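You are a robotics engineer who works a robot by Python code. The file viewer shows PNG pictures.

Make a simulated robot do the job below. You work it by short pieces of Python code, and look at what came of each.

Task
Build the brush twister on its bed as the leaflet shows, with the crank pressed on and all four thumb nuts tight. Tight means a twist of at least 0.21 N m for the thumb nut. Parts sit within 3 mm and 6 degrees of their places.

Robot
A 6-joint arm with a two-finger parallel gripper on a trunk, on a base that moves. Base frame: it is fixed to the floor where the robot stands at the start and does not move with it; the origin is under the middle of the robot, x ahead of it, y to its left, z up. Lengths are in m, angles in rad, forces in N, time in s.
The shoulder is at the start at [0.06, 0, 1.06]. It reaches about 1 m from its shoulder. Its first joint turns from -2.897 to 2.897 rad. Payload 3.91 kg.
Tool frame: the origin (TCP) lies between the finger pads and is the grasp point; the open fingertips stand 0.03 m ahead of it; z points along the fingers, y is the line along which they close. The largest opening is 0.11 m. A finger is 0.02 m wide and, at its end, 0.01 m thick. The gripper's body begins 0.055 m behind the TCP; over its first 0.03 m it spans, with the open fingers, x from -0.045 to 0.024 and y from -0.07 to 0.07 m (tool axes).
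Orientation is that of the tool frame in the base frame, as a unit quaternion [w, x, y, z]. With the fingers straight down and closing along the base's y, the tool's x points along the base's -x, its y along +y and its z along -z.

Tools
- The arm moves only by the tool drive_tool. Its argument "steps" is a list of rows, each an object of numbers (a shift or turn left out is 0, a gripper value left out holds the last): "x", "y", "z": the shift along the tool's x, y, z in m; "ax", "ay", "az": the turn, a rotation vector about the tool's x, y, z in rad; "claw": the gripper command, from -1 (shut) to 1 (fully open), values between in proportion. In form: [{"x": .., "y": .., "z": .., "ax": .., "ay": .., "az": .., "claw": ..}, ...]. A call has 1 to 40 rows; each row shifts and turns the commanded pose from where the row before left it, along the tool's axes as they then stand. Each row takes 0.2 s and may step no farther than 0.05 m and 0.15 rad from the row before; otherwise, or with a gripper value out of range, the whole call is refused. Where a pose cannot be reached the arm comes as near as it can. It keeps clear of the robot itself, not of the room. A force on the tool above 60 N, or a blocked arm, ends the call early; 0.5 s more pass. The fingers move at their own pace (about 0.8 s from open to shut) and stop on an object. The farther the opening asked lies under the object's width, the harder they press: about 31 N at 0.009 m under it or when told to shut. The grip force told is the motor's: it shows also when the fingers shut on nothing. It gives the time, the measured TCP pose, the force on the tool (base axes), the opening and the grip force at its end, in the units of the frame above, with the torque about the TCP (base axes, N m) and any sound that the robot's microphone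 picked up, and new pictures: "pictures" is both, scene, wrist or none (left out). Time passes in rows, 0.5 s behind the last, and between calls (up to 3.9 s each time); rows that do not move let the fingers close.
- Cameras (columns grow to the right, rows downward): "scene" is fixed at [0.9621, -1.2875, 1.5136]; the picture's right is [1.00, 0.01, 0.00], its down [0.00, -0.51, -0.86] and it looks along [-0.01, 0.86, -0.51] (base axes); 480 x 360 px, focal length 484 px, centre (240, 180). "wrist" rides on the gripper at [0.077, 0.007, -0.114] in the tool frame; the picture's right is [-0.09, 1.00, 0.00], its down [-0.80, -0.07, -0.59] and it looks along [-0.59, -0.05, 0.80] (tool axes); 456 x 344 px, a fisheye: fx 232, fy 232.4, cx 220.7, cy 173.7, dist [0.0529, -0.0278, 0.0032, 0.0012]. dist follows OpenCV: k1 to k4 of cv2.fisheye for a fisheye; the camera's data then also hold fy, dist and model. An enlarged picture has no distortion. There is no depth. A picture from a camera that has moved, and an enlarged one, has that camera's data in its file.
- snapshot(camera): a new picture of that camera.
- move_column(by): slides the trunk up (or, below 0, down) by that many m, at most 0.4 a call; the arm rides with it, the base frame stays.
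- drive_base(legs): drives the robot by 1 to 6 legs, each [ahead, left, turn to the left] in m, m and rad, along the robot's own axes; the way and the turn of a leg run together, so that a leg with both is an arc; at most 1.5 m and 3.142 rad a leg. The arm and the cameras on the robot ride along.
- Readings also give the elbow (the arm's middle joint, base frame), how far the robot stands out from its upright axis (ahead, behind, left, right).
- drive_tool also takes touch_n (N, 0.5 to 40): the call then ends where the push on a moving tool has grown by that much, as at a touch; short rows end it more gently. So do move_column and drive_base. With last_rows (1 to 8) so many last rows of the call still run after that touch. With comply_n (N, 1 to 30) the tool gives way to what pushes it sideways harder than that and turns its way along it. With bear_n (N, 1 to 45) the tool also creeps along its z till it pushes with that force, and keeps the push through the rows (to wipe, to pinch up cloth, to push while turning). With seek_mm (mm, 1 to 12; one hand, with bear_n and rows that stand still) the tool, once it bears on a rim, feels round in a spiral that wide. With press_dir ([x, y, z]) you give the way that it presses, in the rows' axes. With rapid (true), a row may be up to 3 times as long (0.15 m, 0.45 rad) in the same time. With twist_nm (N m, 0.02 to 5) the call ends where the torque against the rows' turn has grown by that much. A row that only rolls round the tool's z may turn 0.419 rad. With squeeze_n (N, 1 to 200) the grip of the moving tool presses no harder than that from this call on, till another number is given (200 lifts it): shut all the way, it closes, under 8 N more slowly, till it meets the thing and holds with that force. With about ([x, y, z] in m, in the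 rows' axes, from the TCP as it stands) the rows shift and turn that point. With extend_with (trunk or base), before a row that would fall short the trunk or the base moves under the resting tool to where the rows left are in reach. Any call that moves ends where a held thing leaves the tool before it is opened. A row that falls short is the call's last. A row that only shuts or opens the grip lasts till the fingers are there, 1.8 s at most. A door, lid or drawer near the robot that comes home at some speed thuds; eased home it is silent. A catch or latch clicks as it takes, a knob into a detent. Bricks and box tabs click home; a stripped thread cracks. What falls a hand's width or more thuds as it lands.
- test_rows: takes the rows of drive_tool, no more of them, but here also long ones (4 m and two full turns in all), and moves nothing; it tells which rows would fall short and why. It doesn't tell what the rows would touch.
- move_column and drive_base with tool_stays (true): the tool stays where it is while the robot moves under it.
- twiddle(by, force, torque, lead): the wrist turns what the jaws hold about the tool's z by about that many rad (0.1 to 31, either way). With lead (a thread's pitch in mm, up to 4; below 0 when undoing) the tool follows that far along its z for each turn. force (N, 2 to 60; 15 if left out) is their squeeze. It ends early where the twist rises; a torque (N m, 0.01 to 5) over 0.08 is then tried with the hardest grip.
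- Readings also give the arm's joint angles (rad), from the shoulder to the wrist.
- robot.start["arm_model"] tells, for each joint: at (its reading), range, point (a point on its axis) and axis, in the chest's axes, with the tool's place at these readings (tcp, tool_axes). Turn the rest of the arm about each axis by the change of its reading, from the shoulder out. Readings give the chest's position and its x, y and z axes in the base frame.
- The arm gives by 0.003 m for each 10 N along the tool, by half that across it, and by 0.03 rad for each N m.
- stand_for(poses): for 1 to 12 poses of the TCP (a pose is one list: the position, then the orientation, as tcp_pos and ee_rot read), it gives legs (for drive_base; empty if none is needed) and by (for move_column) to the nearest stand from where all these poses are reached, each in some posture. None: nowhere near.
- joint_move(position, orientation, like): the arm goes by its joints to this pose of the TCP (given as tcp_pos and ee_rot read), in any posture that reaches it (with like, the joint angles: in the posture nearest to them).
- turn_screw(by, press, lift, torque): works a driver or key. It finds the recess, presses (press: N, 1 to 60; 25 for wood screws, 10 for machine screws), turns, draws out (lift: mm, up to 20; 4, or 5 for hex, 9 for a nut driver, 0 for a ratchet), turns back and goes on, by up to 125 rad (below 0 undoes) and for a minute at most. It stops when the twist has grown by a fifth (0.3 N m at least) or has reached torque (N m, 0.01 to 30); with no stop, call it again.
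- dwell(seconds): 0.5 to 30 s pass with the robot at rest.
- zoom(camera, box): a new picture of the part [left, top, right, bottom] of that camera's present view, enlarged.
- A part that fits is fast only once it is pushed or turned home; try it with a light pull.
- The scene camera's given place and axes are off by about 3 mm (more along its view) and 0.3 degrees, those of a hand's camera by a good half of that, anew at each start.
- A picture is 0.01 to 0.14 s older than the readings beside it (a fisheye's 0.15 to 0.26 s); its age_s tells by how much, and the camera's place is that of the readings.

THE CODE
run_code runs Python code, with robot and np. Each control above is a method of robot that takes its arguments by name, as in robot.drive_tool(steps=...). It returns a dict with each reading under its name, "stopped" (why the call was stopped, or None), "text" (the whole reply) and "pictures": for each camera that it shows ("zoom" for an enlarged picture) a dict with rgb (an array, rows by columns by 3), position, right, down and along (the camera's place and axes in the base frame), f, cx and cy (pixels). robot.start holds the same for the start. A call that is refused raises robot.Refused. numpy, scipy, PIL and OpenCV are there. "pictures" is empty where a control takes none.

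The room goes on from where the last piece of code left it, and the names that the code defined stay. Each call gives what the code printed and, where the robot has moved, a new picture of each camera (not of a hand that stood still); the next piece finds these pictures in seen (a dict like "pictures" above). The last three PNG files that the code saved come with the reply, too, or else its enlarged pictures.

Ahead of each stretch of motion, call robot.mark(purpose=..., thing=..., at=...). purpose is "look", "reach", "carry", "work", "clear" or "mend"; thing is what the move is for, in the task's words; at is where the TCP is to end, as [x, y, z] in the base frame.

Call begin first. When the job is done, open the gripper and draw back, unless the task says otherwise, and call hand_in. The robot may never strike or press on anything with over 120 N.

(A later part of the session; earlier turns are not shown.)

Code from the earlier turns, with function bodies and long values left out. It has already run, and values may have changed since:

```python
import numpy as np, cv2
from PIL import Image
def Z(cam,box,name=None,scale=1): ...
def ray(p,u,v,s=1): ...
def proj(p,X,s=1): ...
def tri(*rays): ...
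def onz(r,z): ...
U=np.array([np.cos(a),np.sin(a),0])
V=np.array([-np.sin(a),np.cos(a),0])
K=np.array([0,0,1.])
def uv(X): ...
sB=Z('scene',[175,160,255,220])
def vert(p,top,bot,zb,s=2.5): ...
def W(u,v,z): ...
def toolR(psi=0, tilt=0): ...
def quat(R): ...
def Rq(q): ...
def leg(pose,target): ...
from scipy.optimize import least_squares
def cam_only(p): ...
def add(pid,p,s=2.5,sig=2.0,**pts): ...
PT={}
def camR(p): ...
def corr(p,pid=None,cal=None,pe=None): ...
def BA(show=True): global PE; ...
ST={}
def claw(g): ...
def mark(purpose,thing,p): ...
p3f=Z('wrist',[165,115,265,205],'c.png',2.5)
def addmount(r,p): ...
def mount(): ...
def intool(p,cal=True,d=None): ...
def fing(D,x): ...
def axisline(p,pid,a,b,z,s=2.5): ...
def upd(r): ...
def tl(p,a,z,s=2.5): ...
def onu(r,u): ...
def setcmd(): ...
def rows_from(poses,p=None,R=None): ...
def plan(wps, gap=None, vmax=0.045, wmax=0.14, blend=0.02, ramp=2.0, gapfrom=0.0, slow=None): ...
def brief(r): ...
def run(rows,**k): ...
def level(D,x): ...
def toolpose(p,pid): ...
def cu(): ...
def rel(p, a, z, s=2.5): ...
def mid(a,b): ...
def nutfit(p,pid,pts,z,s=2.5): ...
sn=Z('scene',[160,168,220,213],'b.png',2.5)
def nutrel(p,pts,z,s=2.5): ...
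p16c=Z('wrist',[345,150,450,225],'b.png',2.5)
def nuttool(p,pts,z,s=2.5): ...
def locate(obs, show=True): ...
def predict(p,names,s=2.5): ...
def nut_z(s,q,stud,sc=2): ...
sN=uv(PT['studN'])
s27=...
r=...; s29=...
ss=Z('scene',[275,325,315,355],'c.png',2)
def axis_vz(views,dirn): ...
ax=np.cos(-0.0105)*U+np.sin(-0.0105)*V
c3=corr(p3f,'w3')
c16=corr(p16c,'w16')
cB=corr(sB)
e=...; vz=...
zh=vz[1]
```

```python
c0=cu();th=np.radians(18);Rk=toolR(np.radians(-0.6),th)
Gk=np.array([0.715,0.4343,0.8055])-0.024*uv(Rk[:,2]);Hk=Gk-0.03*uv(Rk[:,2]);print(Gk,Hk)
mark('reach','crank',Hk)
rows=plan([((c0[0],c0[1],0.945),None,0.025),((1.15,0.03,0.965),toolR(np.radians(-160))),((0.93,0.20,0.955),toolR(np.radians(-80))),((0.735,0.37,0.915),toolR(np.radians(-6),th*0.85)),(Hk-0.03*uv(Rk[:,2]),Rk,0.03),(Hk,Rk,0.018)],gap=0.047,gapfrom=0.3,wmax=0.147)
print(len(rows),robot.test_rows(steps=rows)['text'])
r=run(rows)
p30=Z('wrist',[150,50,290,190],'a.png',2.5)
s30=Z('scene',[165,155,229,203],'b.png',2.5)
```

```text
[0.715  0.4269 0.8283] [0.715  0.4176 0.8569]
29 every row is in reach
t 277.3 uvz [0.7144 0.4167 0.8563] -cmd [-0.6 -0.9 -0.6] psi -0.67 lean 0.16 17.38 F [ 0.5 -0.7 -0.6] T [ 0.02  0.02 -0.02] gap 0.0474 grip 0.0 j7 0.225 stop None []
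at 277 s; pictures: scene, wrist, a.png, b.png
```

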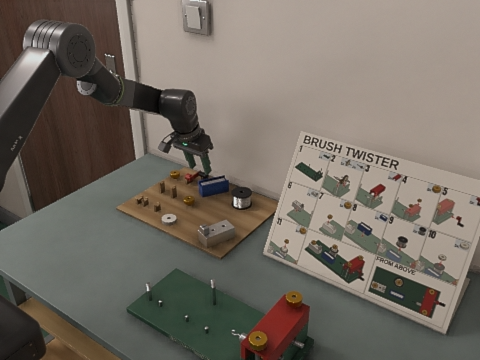

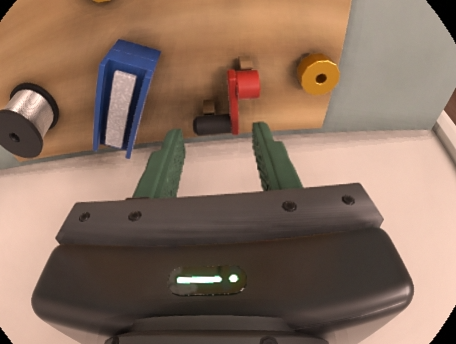

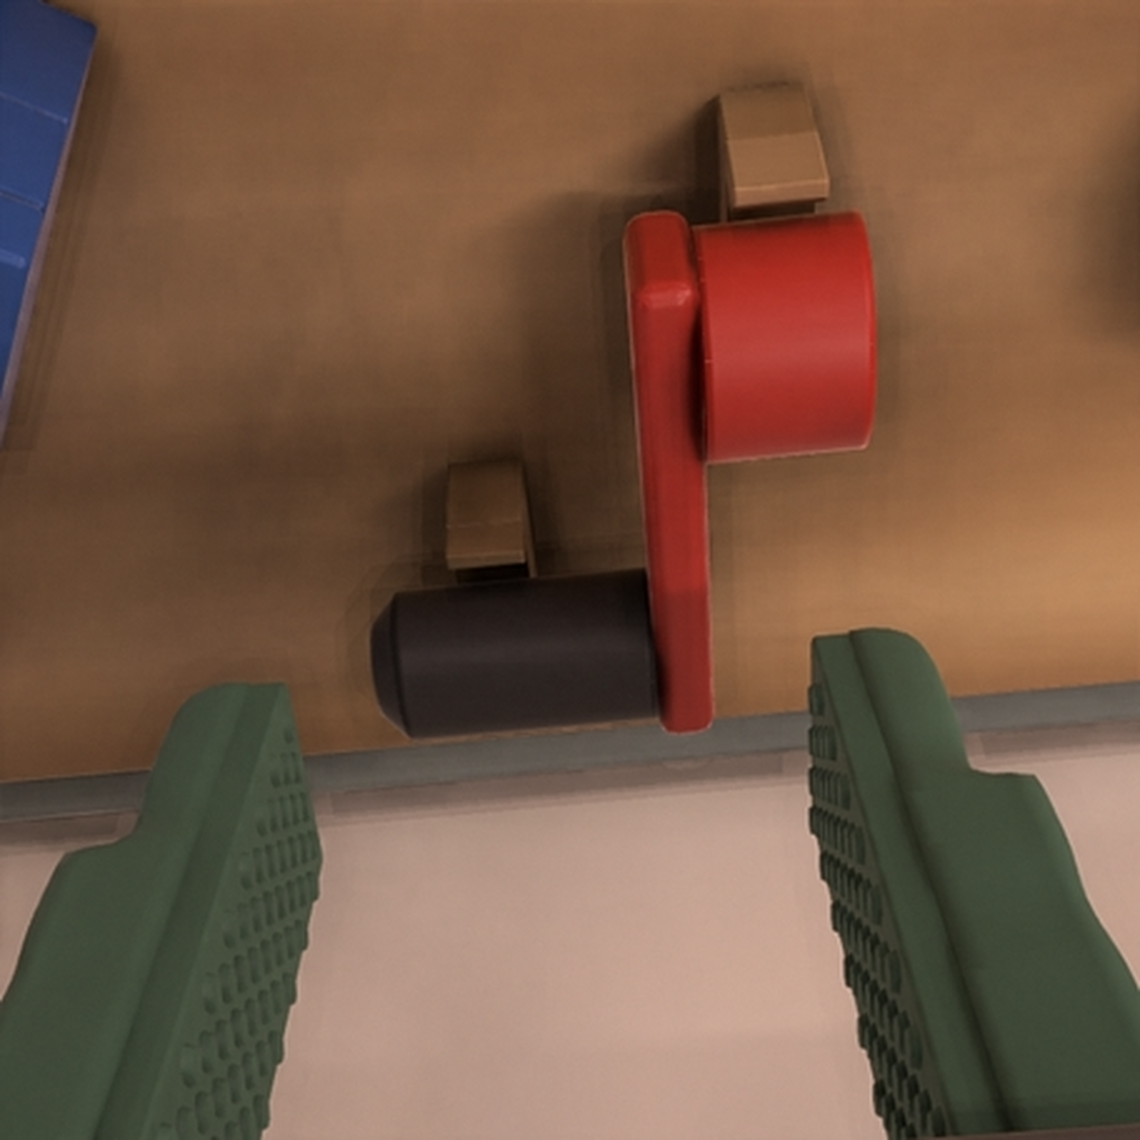

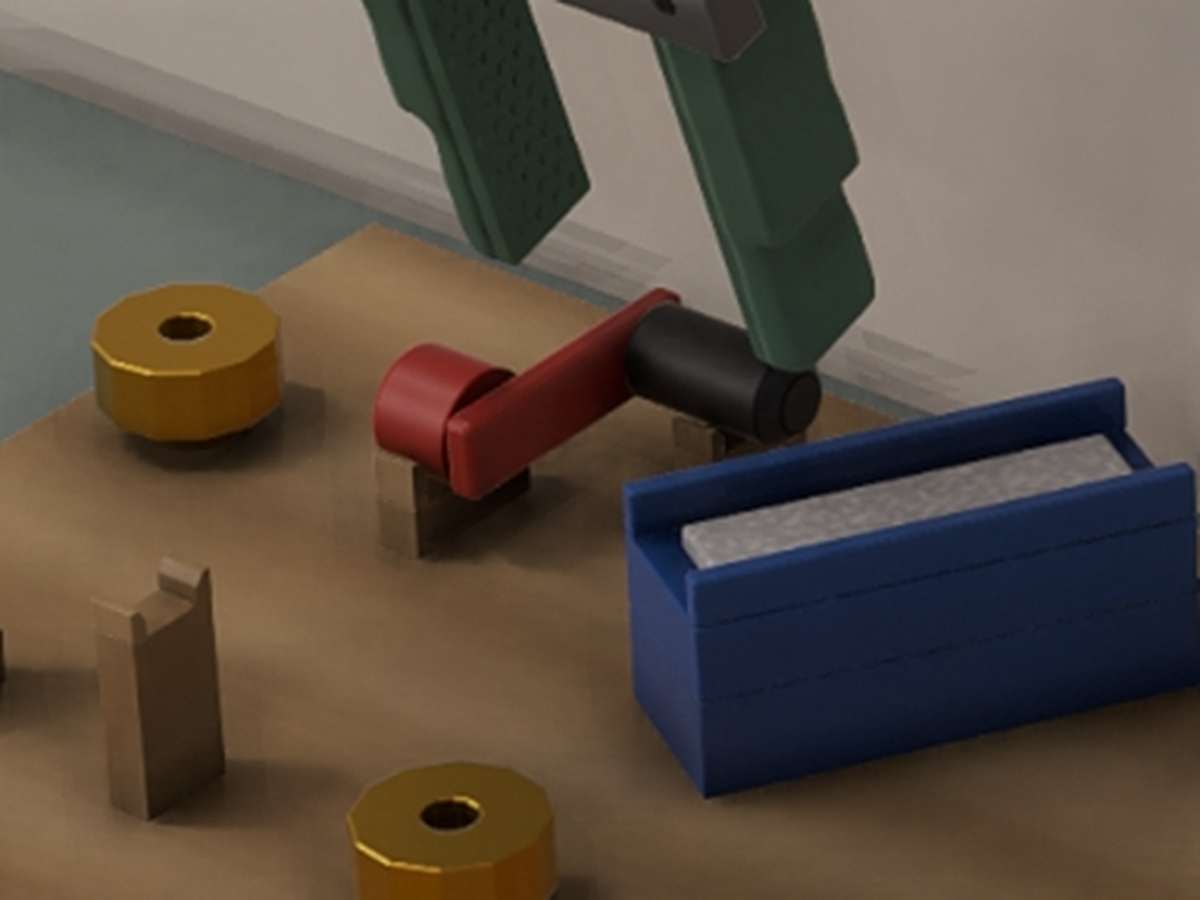

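```python
p30b=Z('wrist',[85,30,175,165],'a.png',2.5)
p30c=Z('wrist',[290,45,350,105],'b.png',2)
for n_,a,b in [('mouth',(860,212),(868,446)),('hub armside',(693,226),(708,463)),('handle arm',(647,571),(660,717)),('handle end',(397,593),(411,738))]:
    A,B=rel(p30,a,0.8055),rel(p30,b,0.8055);print(n_,(A+B)/2+uv(ST['p']),np.linalg.norm(A-B))
print('end',rel(p30,(371,655),0.8075)+uv(ST['p']),'arm back',rel(p30,(713,715),0.812)+uv(ST['p']),rel(p30,(698,300),0.812)+uv(ST['p']))
```

```text
mouth [0.6836 0.4001 0.8055] 0.023234170637558595
hub armside [0.6982 0.4    0.8055] 0.023639422819345765
handle arm [0.7044 0.4342 0.8055] 0.020497121631824353
handle end [0.7312 0.4339 0.8055] 0.020603500498816422
end [0.734  0.4298 0.8075] arm back [0.6988 0.4385 0.812 ] [0.6987 0.3909 0.812 ]
at 277 s; pictures: a.png, b.png
```

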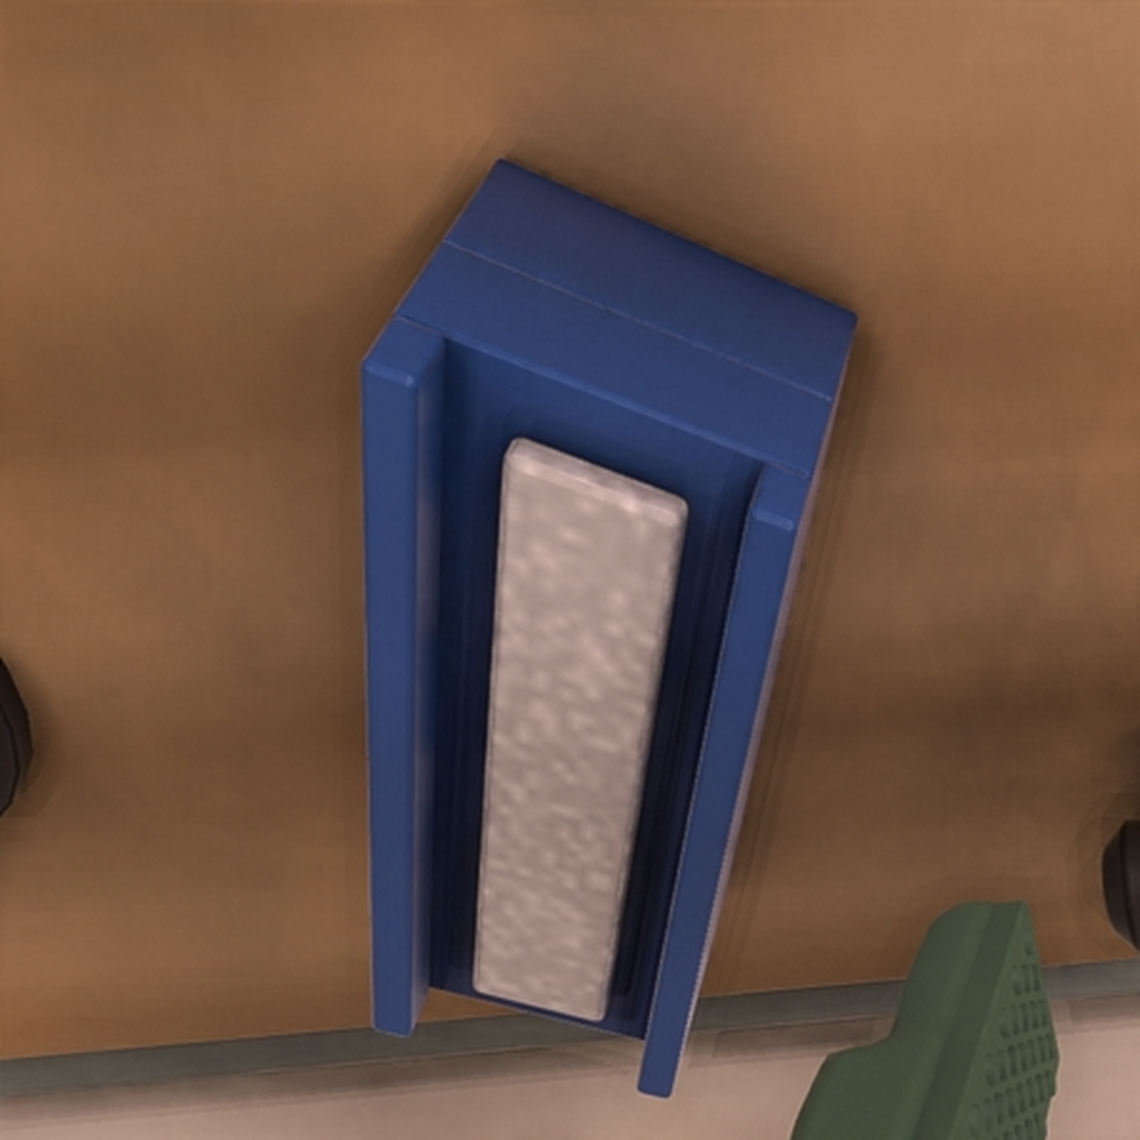

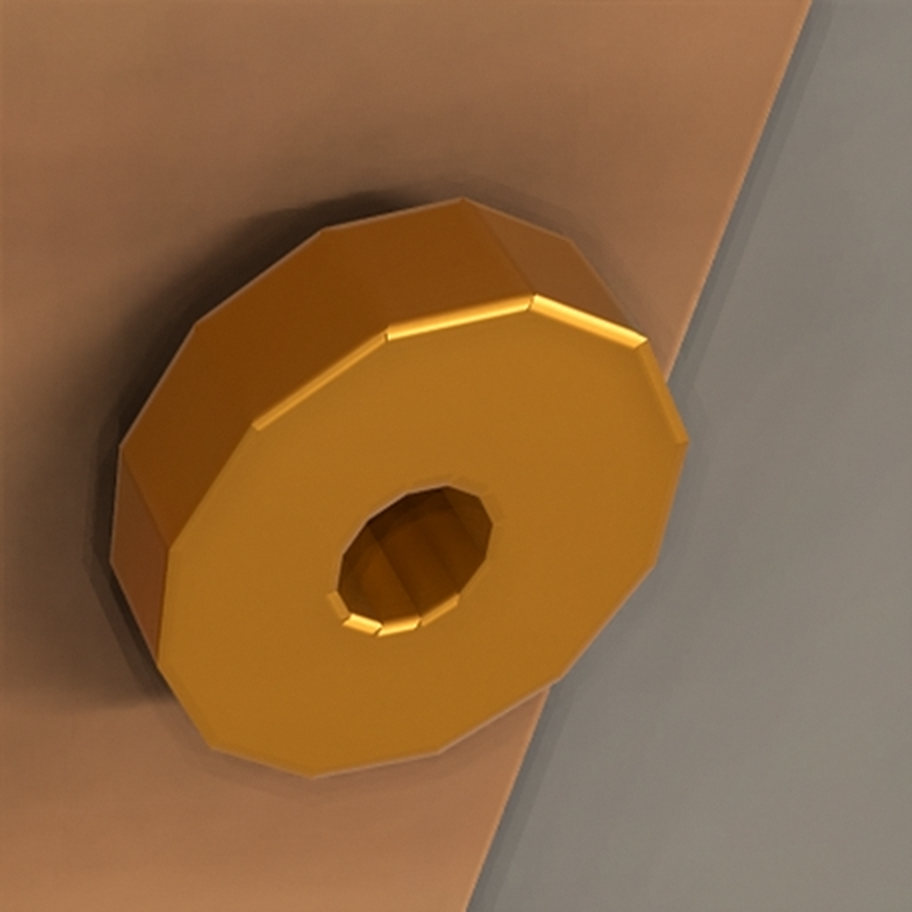

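```python
add('w30',p30b,bl4b=(500,158),bl4=(362,364),bl1=(794,527),bl3=(373,1032),bl2=(670,1098));add('w30',p30c,s=2,nut1=(414,560))
c0=cu();mark('reach','crank',(0.7164,0.4263,0.8284))
r=run(plan([(c0+[0.0015,0.0096,-0.028],None)],vmax=0.014,ramp=1)+[{},{'claw':-1}])
p31=Z('wrist',[160,60,290,190],'a.png',2.5)
s31=Z('scene',[165,155,229,203],'b.png',2.5)
```

```text
t 279.2 uvz [0.7176 0.4263 0.827 ] -cmd [ 1.1 -0.9 -1.9] psi -0.75 lean -0.11 17.57 F [-0.  -0.1  0.5] T [0.   0.01 0.01] gap 0.0347 grip 31.2 j7 0.216 stop None ['mean force: [0.0, -0.02, 0.04]']
at 279 s; pictures: scene, wrist, a.png, b.png
```

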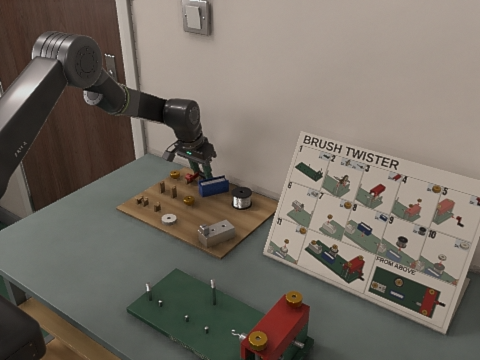

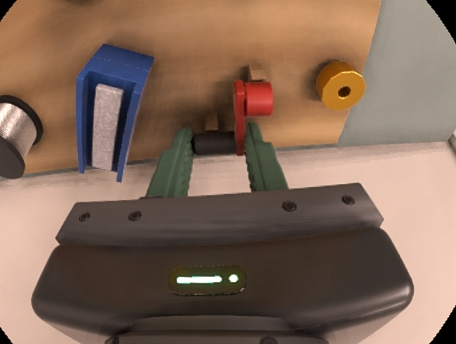

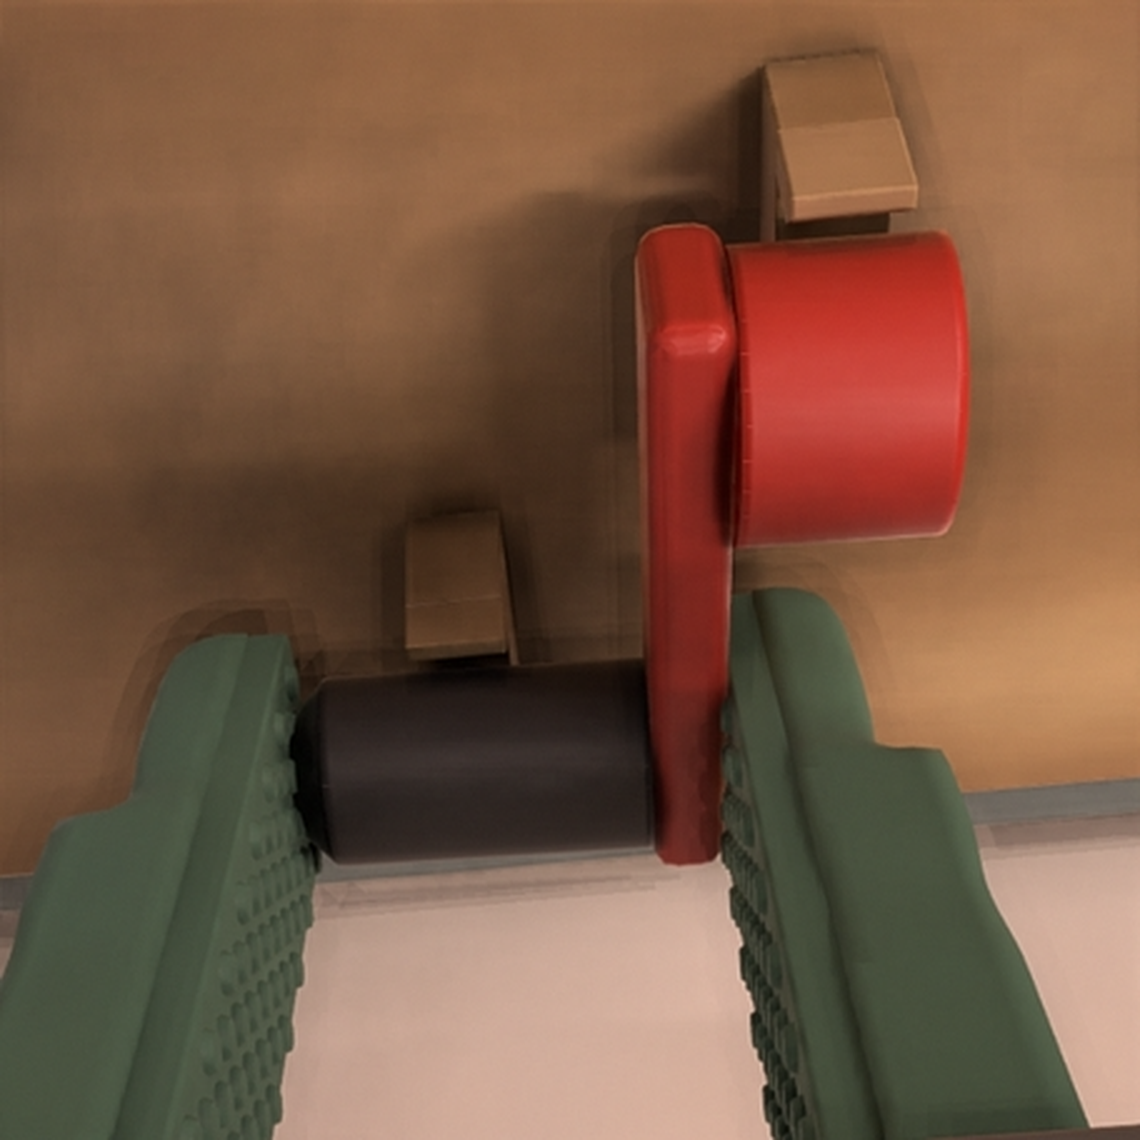

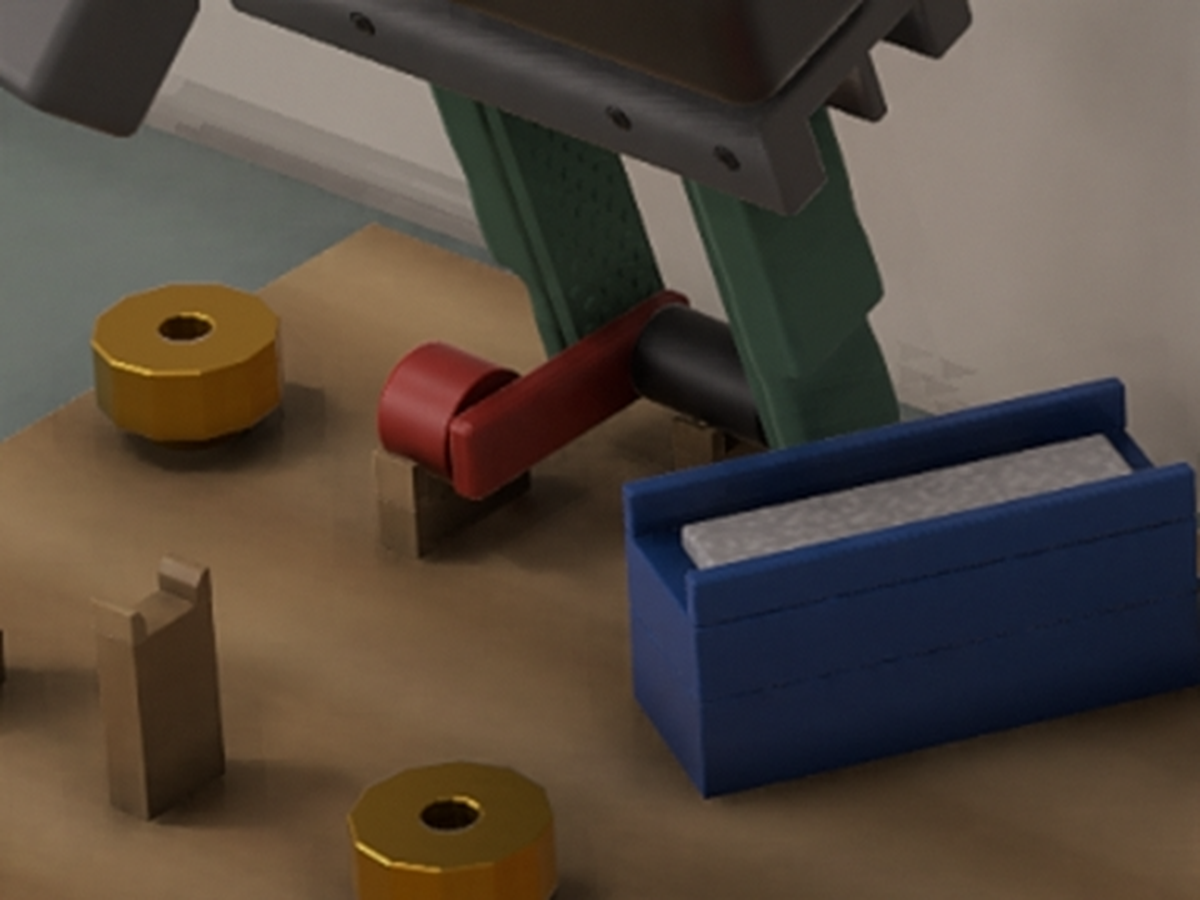

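```python
def midray(c,a,b,s=2.5):
    o,d1=ray(c,*a,s);d=d1+ray(c,*b,s)[1];ang=np.arccos(d1@ray(c,*b,s)[1]);return o,d/np.linalg.norm(d),ang
t=intool(p31);Rw=ST['R']
out={}
for n_,a,b in [('mouth',(946,231),(946,533)),('armside',(728,246),(735,548)),('handleA',(643,659),(655,846)),('handleE',(323,680),(338,864))]:
    o,d_,ang=midray(t,a,b);X=onz((ST['p']+Rw@o,Rw@d_),0.8056);x=Rw.T@(X-ST['p']);out[n_]=x
    print(n_,x,'dia',2*np.linalg.norm(x-o)*np.sin(ang/2))
hub=out['mouth']+np.array([0,0.0006,0])
Rp=toolR(0.0);sh=uv(PT['shaft']);print(sh)
T0=np.array([1.281,0.0320,0.8343])-uv(Rp@hub);print(T0)
c0=cu();mark('carry','crank',T0)
rows=plan([(c0+[0,-0.008,0.04],None,0.02),((0.75,0.37,0.92),toolR(np.radians(-0.5),th*0.8)),((0.97,0.19,0.96),toolR(0,th*0.3)),((1.28,0.07,0.965),Rp),((T0[0]+0.008,T0[1],0.945),Rp,0.035),((T0[0]+0.006,T0[1],T0[2]+0.012),Rp,0.03),(T0,Rp,0.012)])
print(len(rows),robot.test_rows(steps=rows)['text'])
r=run(rows)
p32=Z('wrist',[200,45,330,165],'a.png',2.5)
s32=Z('scene',[272,312,336,360],'b.png',2.5)
```

```text
mouth [0.0313 0.0329 0.0126] dia 0.019518236166915476
armside [0.0316 0.0183 0.0124] dia 0.019600043799813505
handleA [-0.0008  0.0116  0.0228] dia 0.015497523115040207
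handleE [-0.     -0.0151  0.0224] dia 0.015310841121544154
[1.2735 0.032  0.8341]
[1.3145 0.0633 0.8469]
25 every row is in reach
t 285.2 uvz [1.3163 0.0623 0.8474] -cmd [ 1.8 -1.   0.6] psi -0.23 lean -0.01 -0.30 F [0.6 0.3 0.1] T [ 0.01 -0.03  0.03] gap 0.0347 grip 31.1 j7 -0.852 stop None []
at 285 s; pictures: scene, wrist, a.png, b.png
```

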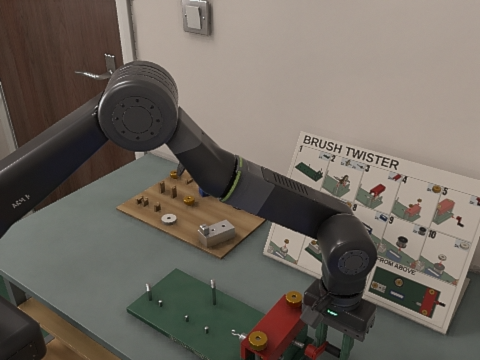

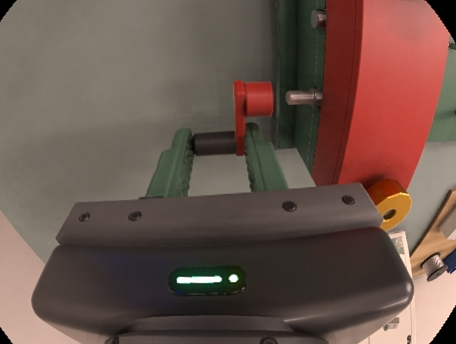

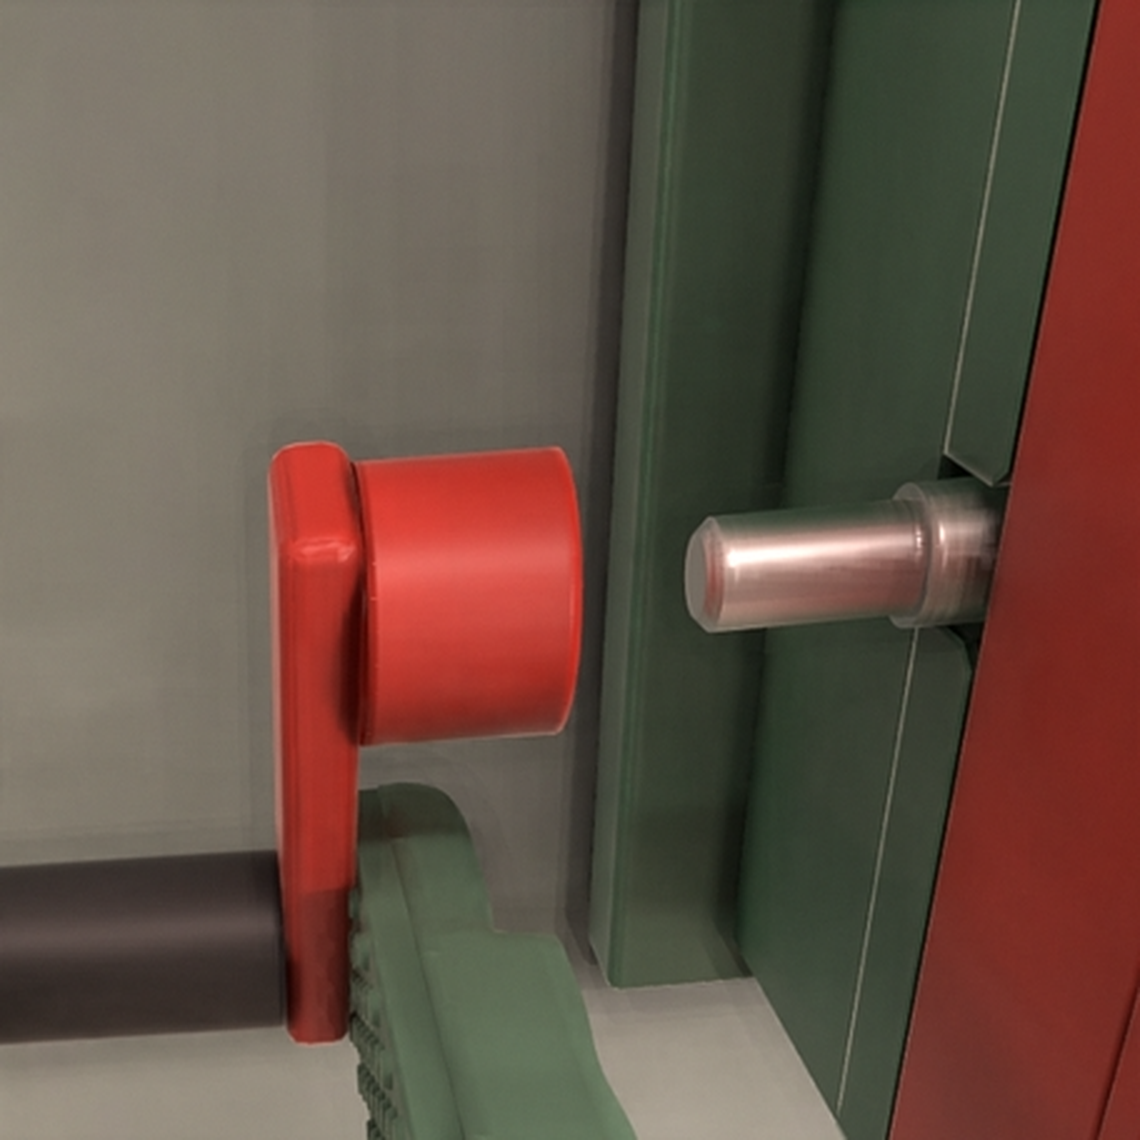

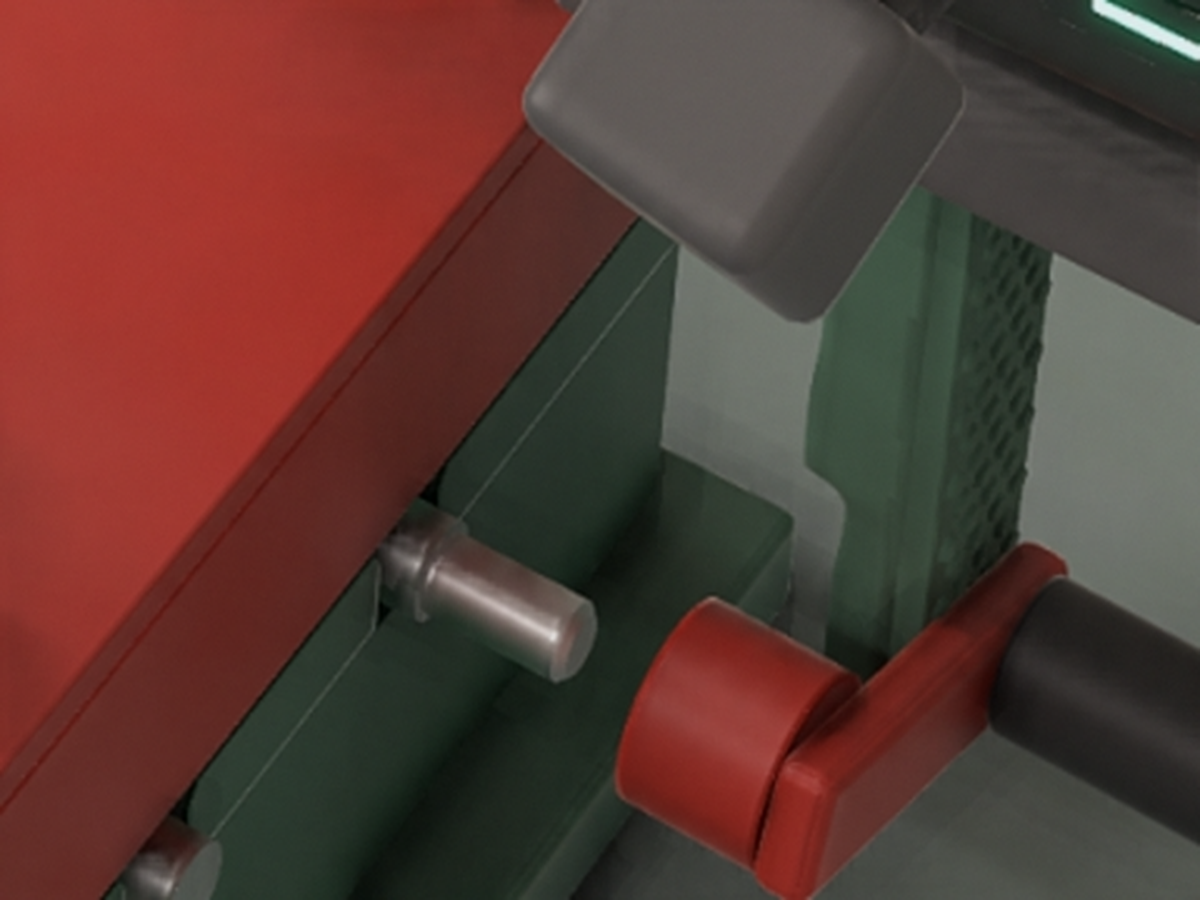

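```python
from scipy.ndimage import map_coordinates
def edge(p,a,b,s=2.5,w=2.5,n=15):
    im=p['rgb'].astype(float);a=np.array(a)/s;b=np.array(b)/s;t=(b-a)/np.linalg.norm(b-a);nn=np.array([-t[1],t[0]]);k=np.linspace(-w,w,21);out=[]
    for f in np.linspace(0.12,0.88,n):
        q=a+(b-a)*f;pr=0
        for o in (-1,0,1):
            P=q+o*t+k[:,None]*nn;pr=pr+np.stack([map_coordinates(im[...,c],[P[:,1]-.5,P[:,0]-.5],order=1) for c in range(3)],1)
        g=np.linalg.norm(np.gradient(pr,axis=0),axis=1);g=np.maximum(g-0.5*g.max(),0);out.append(q+nn*(g@k/g.sum()))
    return np.array(out)
def cyl(views,u0,free=False):
    E=[(c,[ray(c,*q)[1] for q in edge(p,a,b)]) for c,p,lines in views for a,b in lines]
    def res(x):
        P=W(u0,x[0],x[1]);D=U+V*(x[3] if free else 0)+K*(x[4] if free else 0);out=[]
        for c,ds in E:
            for d in ds:
                m=np.cross(d,D);m/=np.linalg.norm(m);out.append(abs(m@(P-c['position']))-x[2])
        return np.array(out)*1e3
    s=least_squares(res,[0.032,0.834,0.006,0,0],x_scale=1e-3,loss='soft_l1',f_scale=0.05);return s.x,s.fun.std()
cw,cs=corr(p32),corr(s32)
Hh=[(cw,p32,[((365,461),(550,447)),((372,745),(552,733))]),(cs,s32,[((722,600),(850,673)),((630,802),(748,866))])]
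Sh=[(cw,p32,[((715,517),(895,501)),((717,632),(890,617))]),(cs,s32,[((470,536),(580,597)),((435,614),(548,679))])]
for fr in (False,True):
    h,eh=cyl(Hh,1.284,fr);s_,es=cyl(Sh,1.273,fr);print('hub',h,eh,'shaft',s_,es,'diff mm',(s_-h)[:2]*1e3)
print('mouth u',uv(onz(midray(cw,(561,447),(564,733))[:2],h[1])),'tip u',uv(onz(ray(cw,697,574,2.5),s_[1])),'shoulder',uv(onz(midray(cw,(908,484),(903,627))[:2],s_[1])))
```

```text
hub [0.0315 0.8342 0.0099 0.     0.    ] 0.08462538317771999 shaft [0.0308 0.8359 0.0039 0.     0.    ] 0.18842988780123046 diff mm [-0.64    1.7182]
hub [ 0.0317  0.834   0.0099 -0.0354  0.0366] 0.06572718161446174 shaft [ 0.0309  0.8356  0.0039  0.0119 -0.0613] 0.16325442333041784 diff mm [-0.8258  1.6332]
mouth u [1.2824 0.0318 0.834 ] tip u [1.2732 0.0307 0.8356] shoulder [1.2584 0.0309 0.8356]
at 285 s; pictures: none, as the robot has not moved
```

```python
s32b=Z('scene',[288,330,324,360]);p32b=Z('wrist',[245,70,325,125])
def conv(pa,q,pb,s=2.5,sb=2.5):
    o,d=ray(pa,*q,s);return tuple(proj(pb,o+d,sb))
def show(p,lines,name,s=2.5,gain=1.0):
    im=np.clip(np.array(Image.fromarray(p['rgb']).resize((int(p['rgb'].shape[1]*s),int(p['rgb'].shape[0]*s)),Image.LANCZOS))*gain,0,255).astype(np.uint8)
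    for a,b in lines:
        for q in edge(p,a,b): cv2.circle(im,(int(q[0]*s),int(q[1]*s)),1,(0,255,255),-1)
    Image.fromarray(im).save(name)
Ls=[(conv(s32,a,s32b),conv(s32,b,s32b)) for a,b in Hh[1][2]+Sh[1][2]]
Lw=[(conv(p32,a,p32b),conv(p32,b,p32b)) for a,b in Hh[0][2]+Sh[0][2]]
show(s32b,Ls,'a.png',gain=1.8);show(p32b,Lw,'b.png',gain=1.3)
```

```text
at 285 s; pictures: a.png, b.png
```

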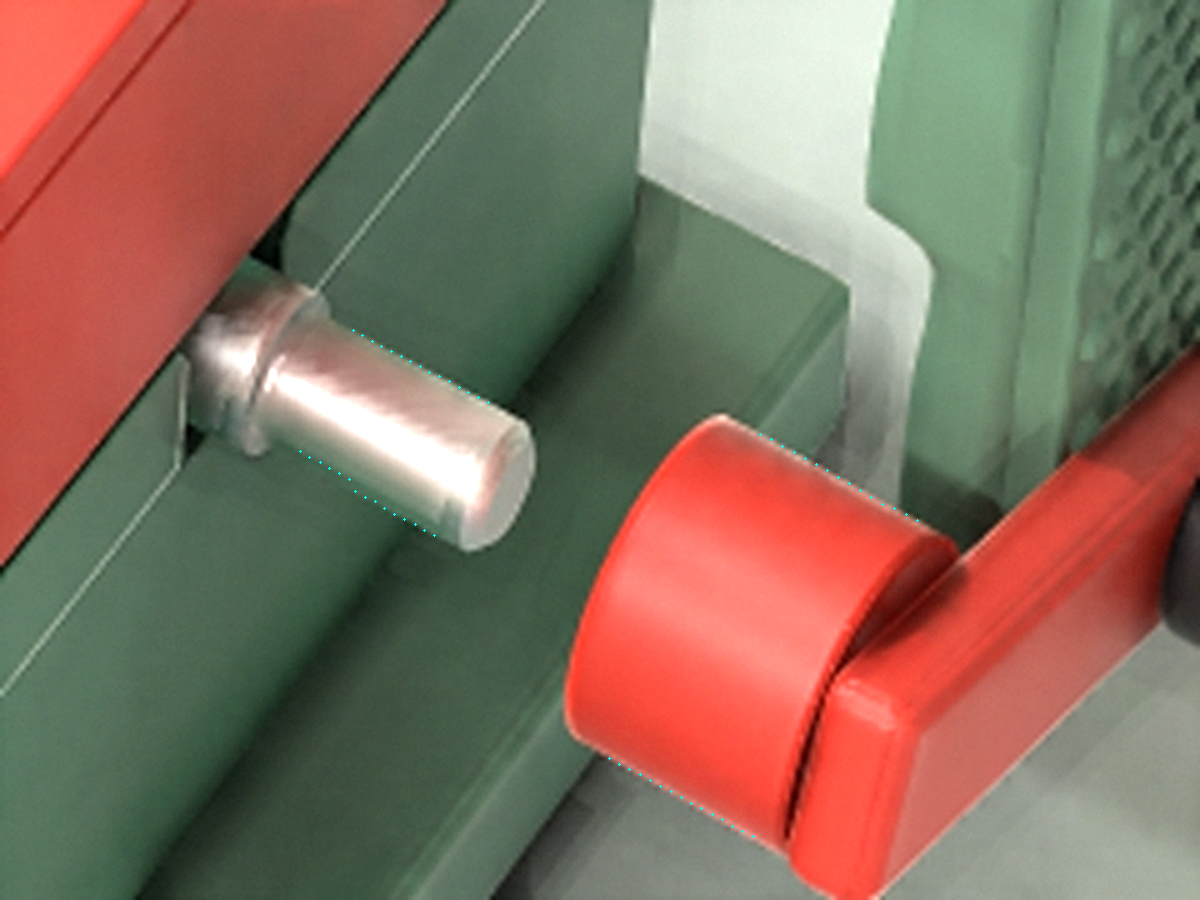

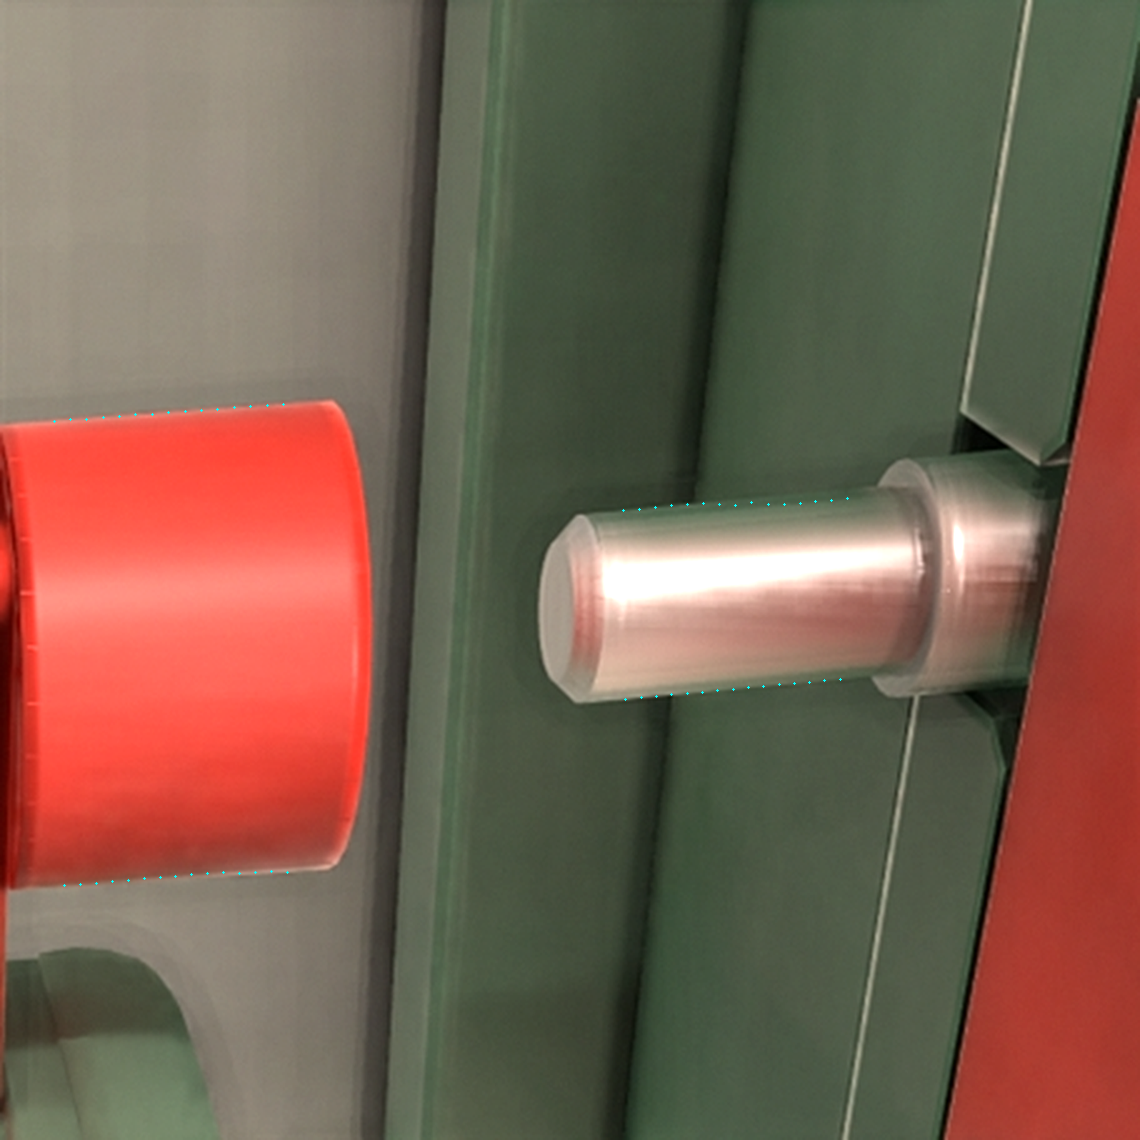

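```python
cw,cs=corr(p32b),corr(s32b)
for fr in (False,True):
    h,eh=cyl([(cw,p32b,Lw[:2]),(cs,s32b,Ls[:2])],1.284,fr);s_,es=cyl([(cw,p32b,Lw[2:]),(cs,s32b,Ls[2:])],1.273,fr);print('hub',h,eh,'shaft',s_,es,'diff mm',(s_-h)[:2]*1e3)
print('tip tri',tri(ray(cw,557,608,2.5),ray(cs,508,490,2.5)),uv(tri(ray(cw,557,608,2.5),ray(cs,508,490,2.5))[0]))
# the rear nut's boss on the cover, seen from the side
Z('wrist',[360,170,425,235],'a.png',2)
```

```text
hub [0.0313 0.8344 0.0099 0.     0.    ] 0.08088058168284941 shaft [0.0307 0.836  0.0039 0.     0.    ] 0.16040423666827192 diff mm [-0.59    1.6755]
hub [ 0.0315  0.8343  0.0099 -0.0314  0.0221] 0.05417459339677577 shaft [ 0.0306  0.836   0.0039 -0.0309 -0.0083] 0.12424034849725175 diff mm [-0.9901  1.768 ]
tip tri (array([ 1.0613, -0.706 ,  0.8365]), [0.79, 0.79]) [1.2743 0.0305 0.8365]
at 285 s; pictures: a.png
```

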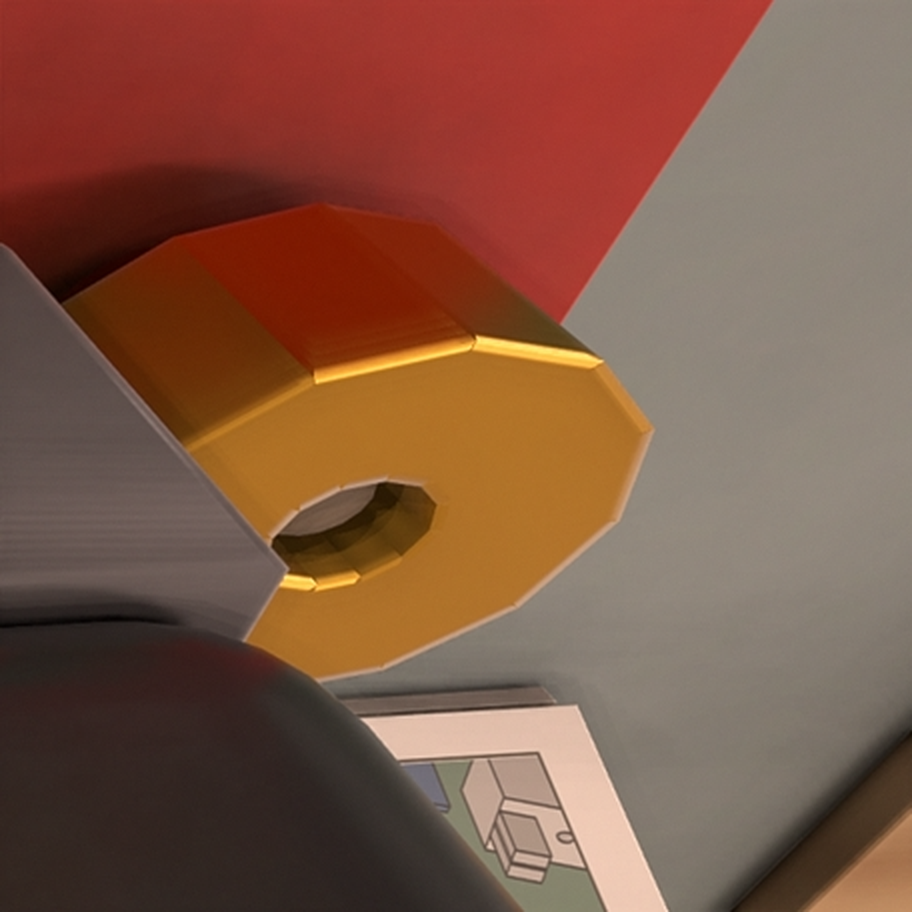

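```python
c0=cu();mark('carry','crank',c0+[-0.007,-0.0007,0.0016])
r=run(plan([(c0+[-0.0068,-0.0007,0.0016],None)],vmax=0.004,ramp=1))
def crankcheck(du,prev=None):
    s=Z('scene',[286,328,322,358]);p=Z('wrist',[235,70,315,125])
    return s,p
s33,p33=crankcheck(0)
Image.fromarray(np.clip(s33['rgb']*1.6,0,255).astype(np.uint8)).resize((1200,900),Image.LANCZOS).save('a.png');Image.fromarray(p33['rgb']).resize((1140,1140),Image.LANCZOS).save('b.png')
```

```text
t 286.3 uvz [1.3091 0.0626 0.849 ] -cmd [1.4 0.  0.6] psi -0.22 lean -0.08 -0.28 F [ 0.5  0.9 -0.3] T [ 0.   -0.04  0.02] gap 0.0347 grip 31.0 j7 -0.845 stop None []
at 286 s; pictures: scene, wrist, a.png, b.png
```

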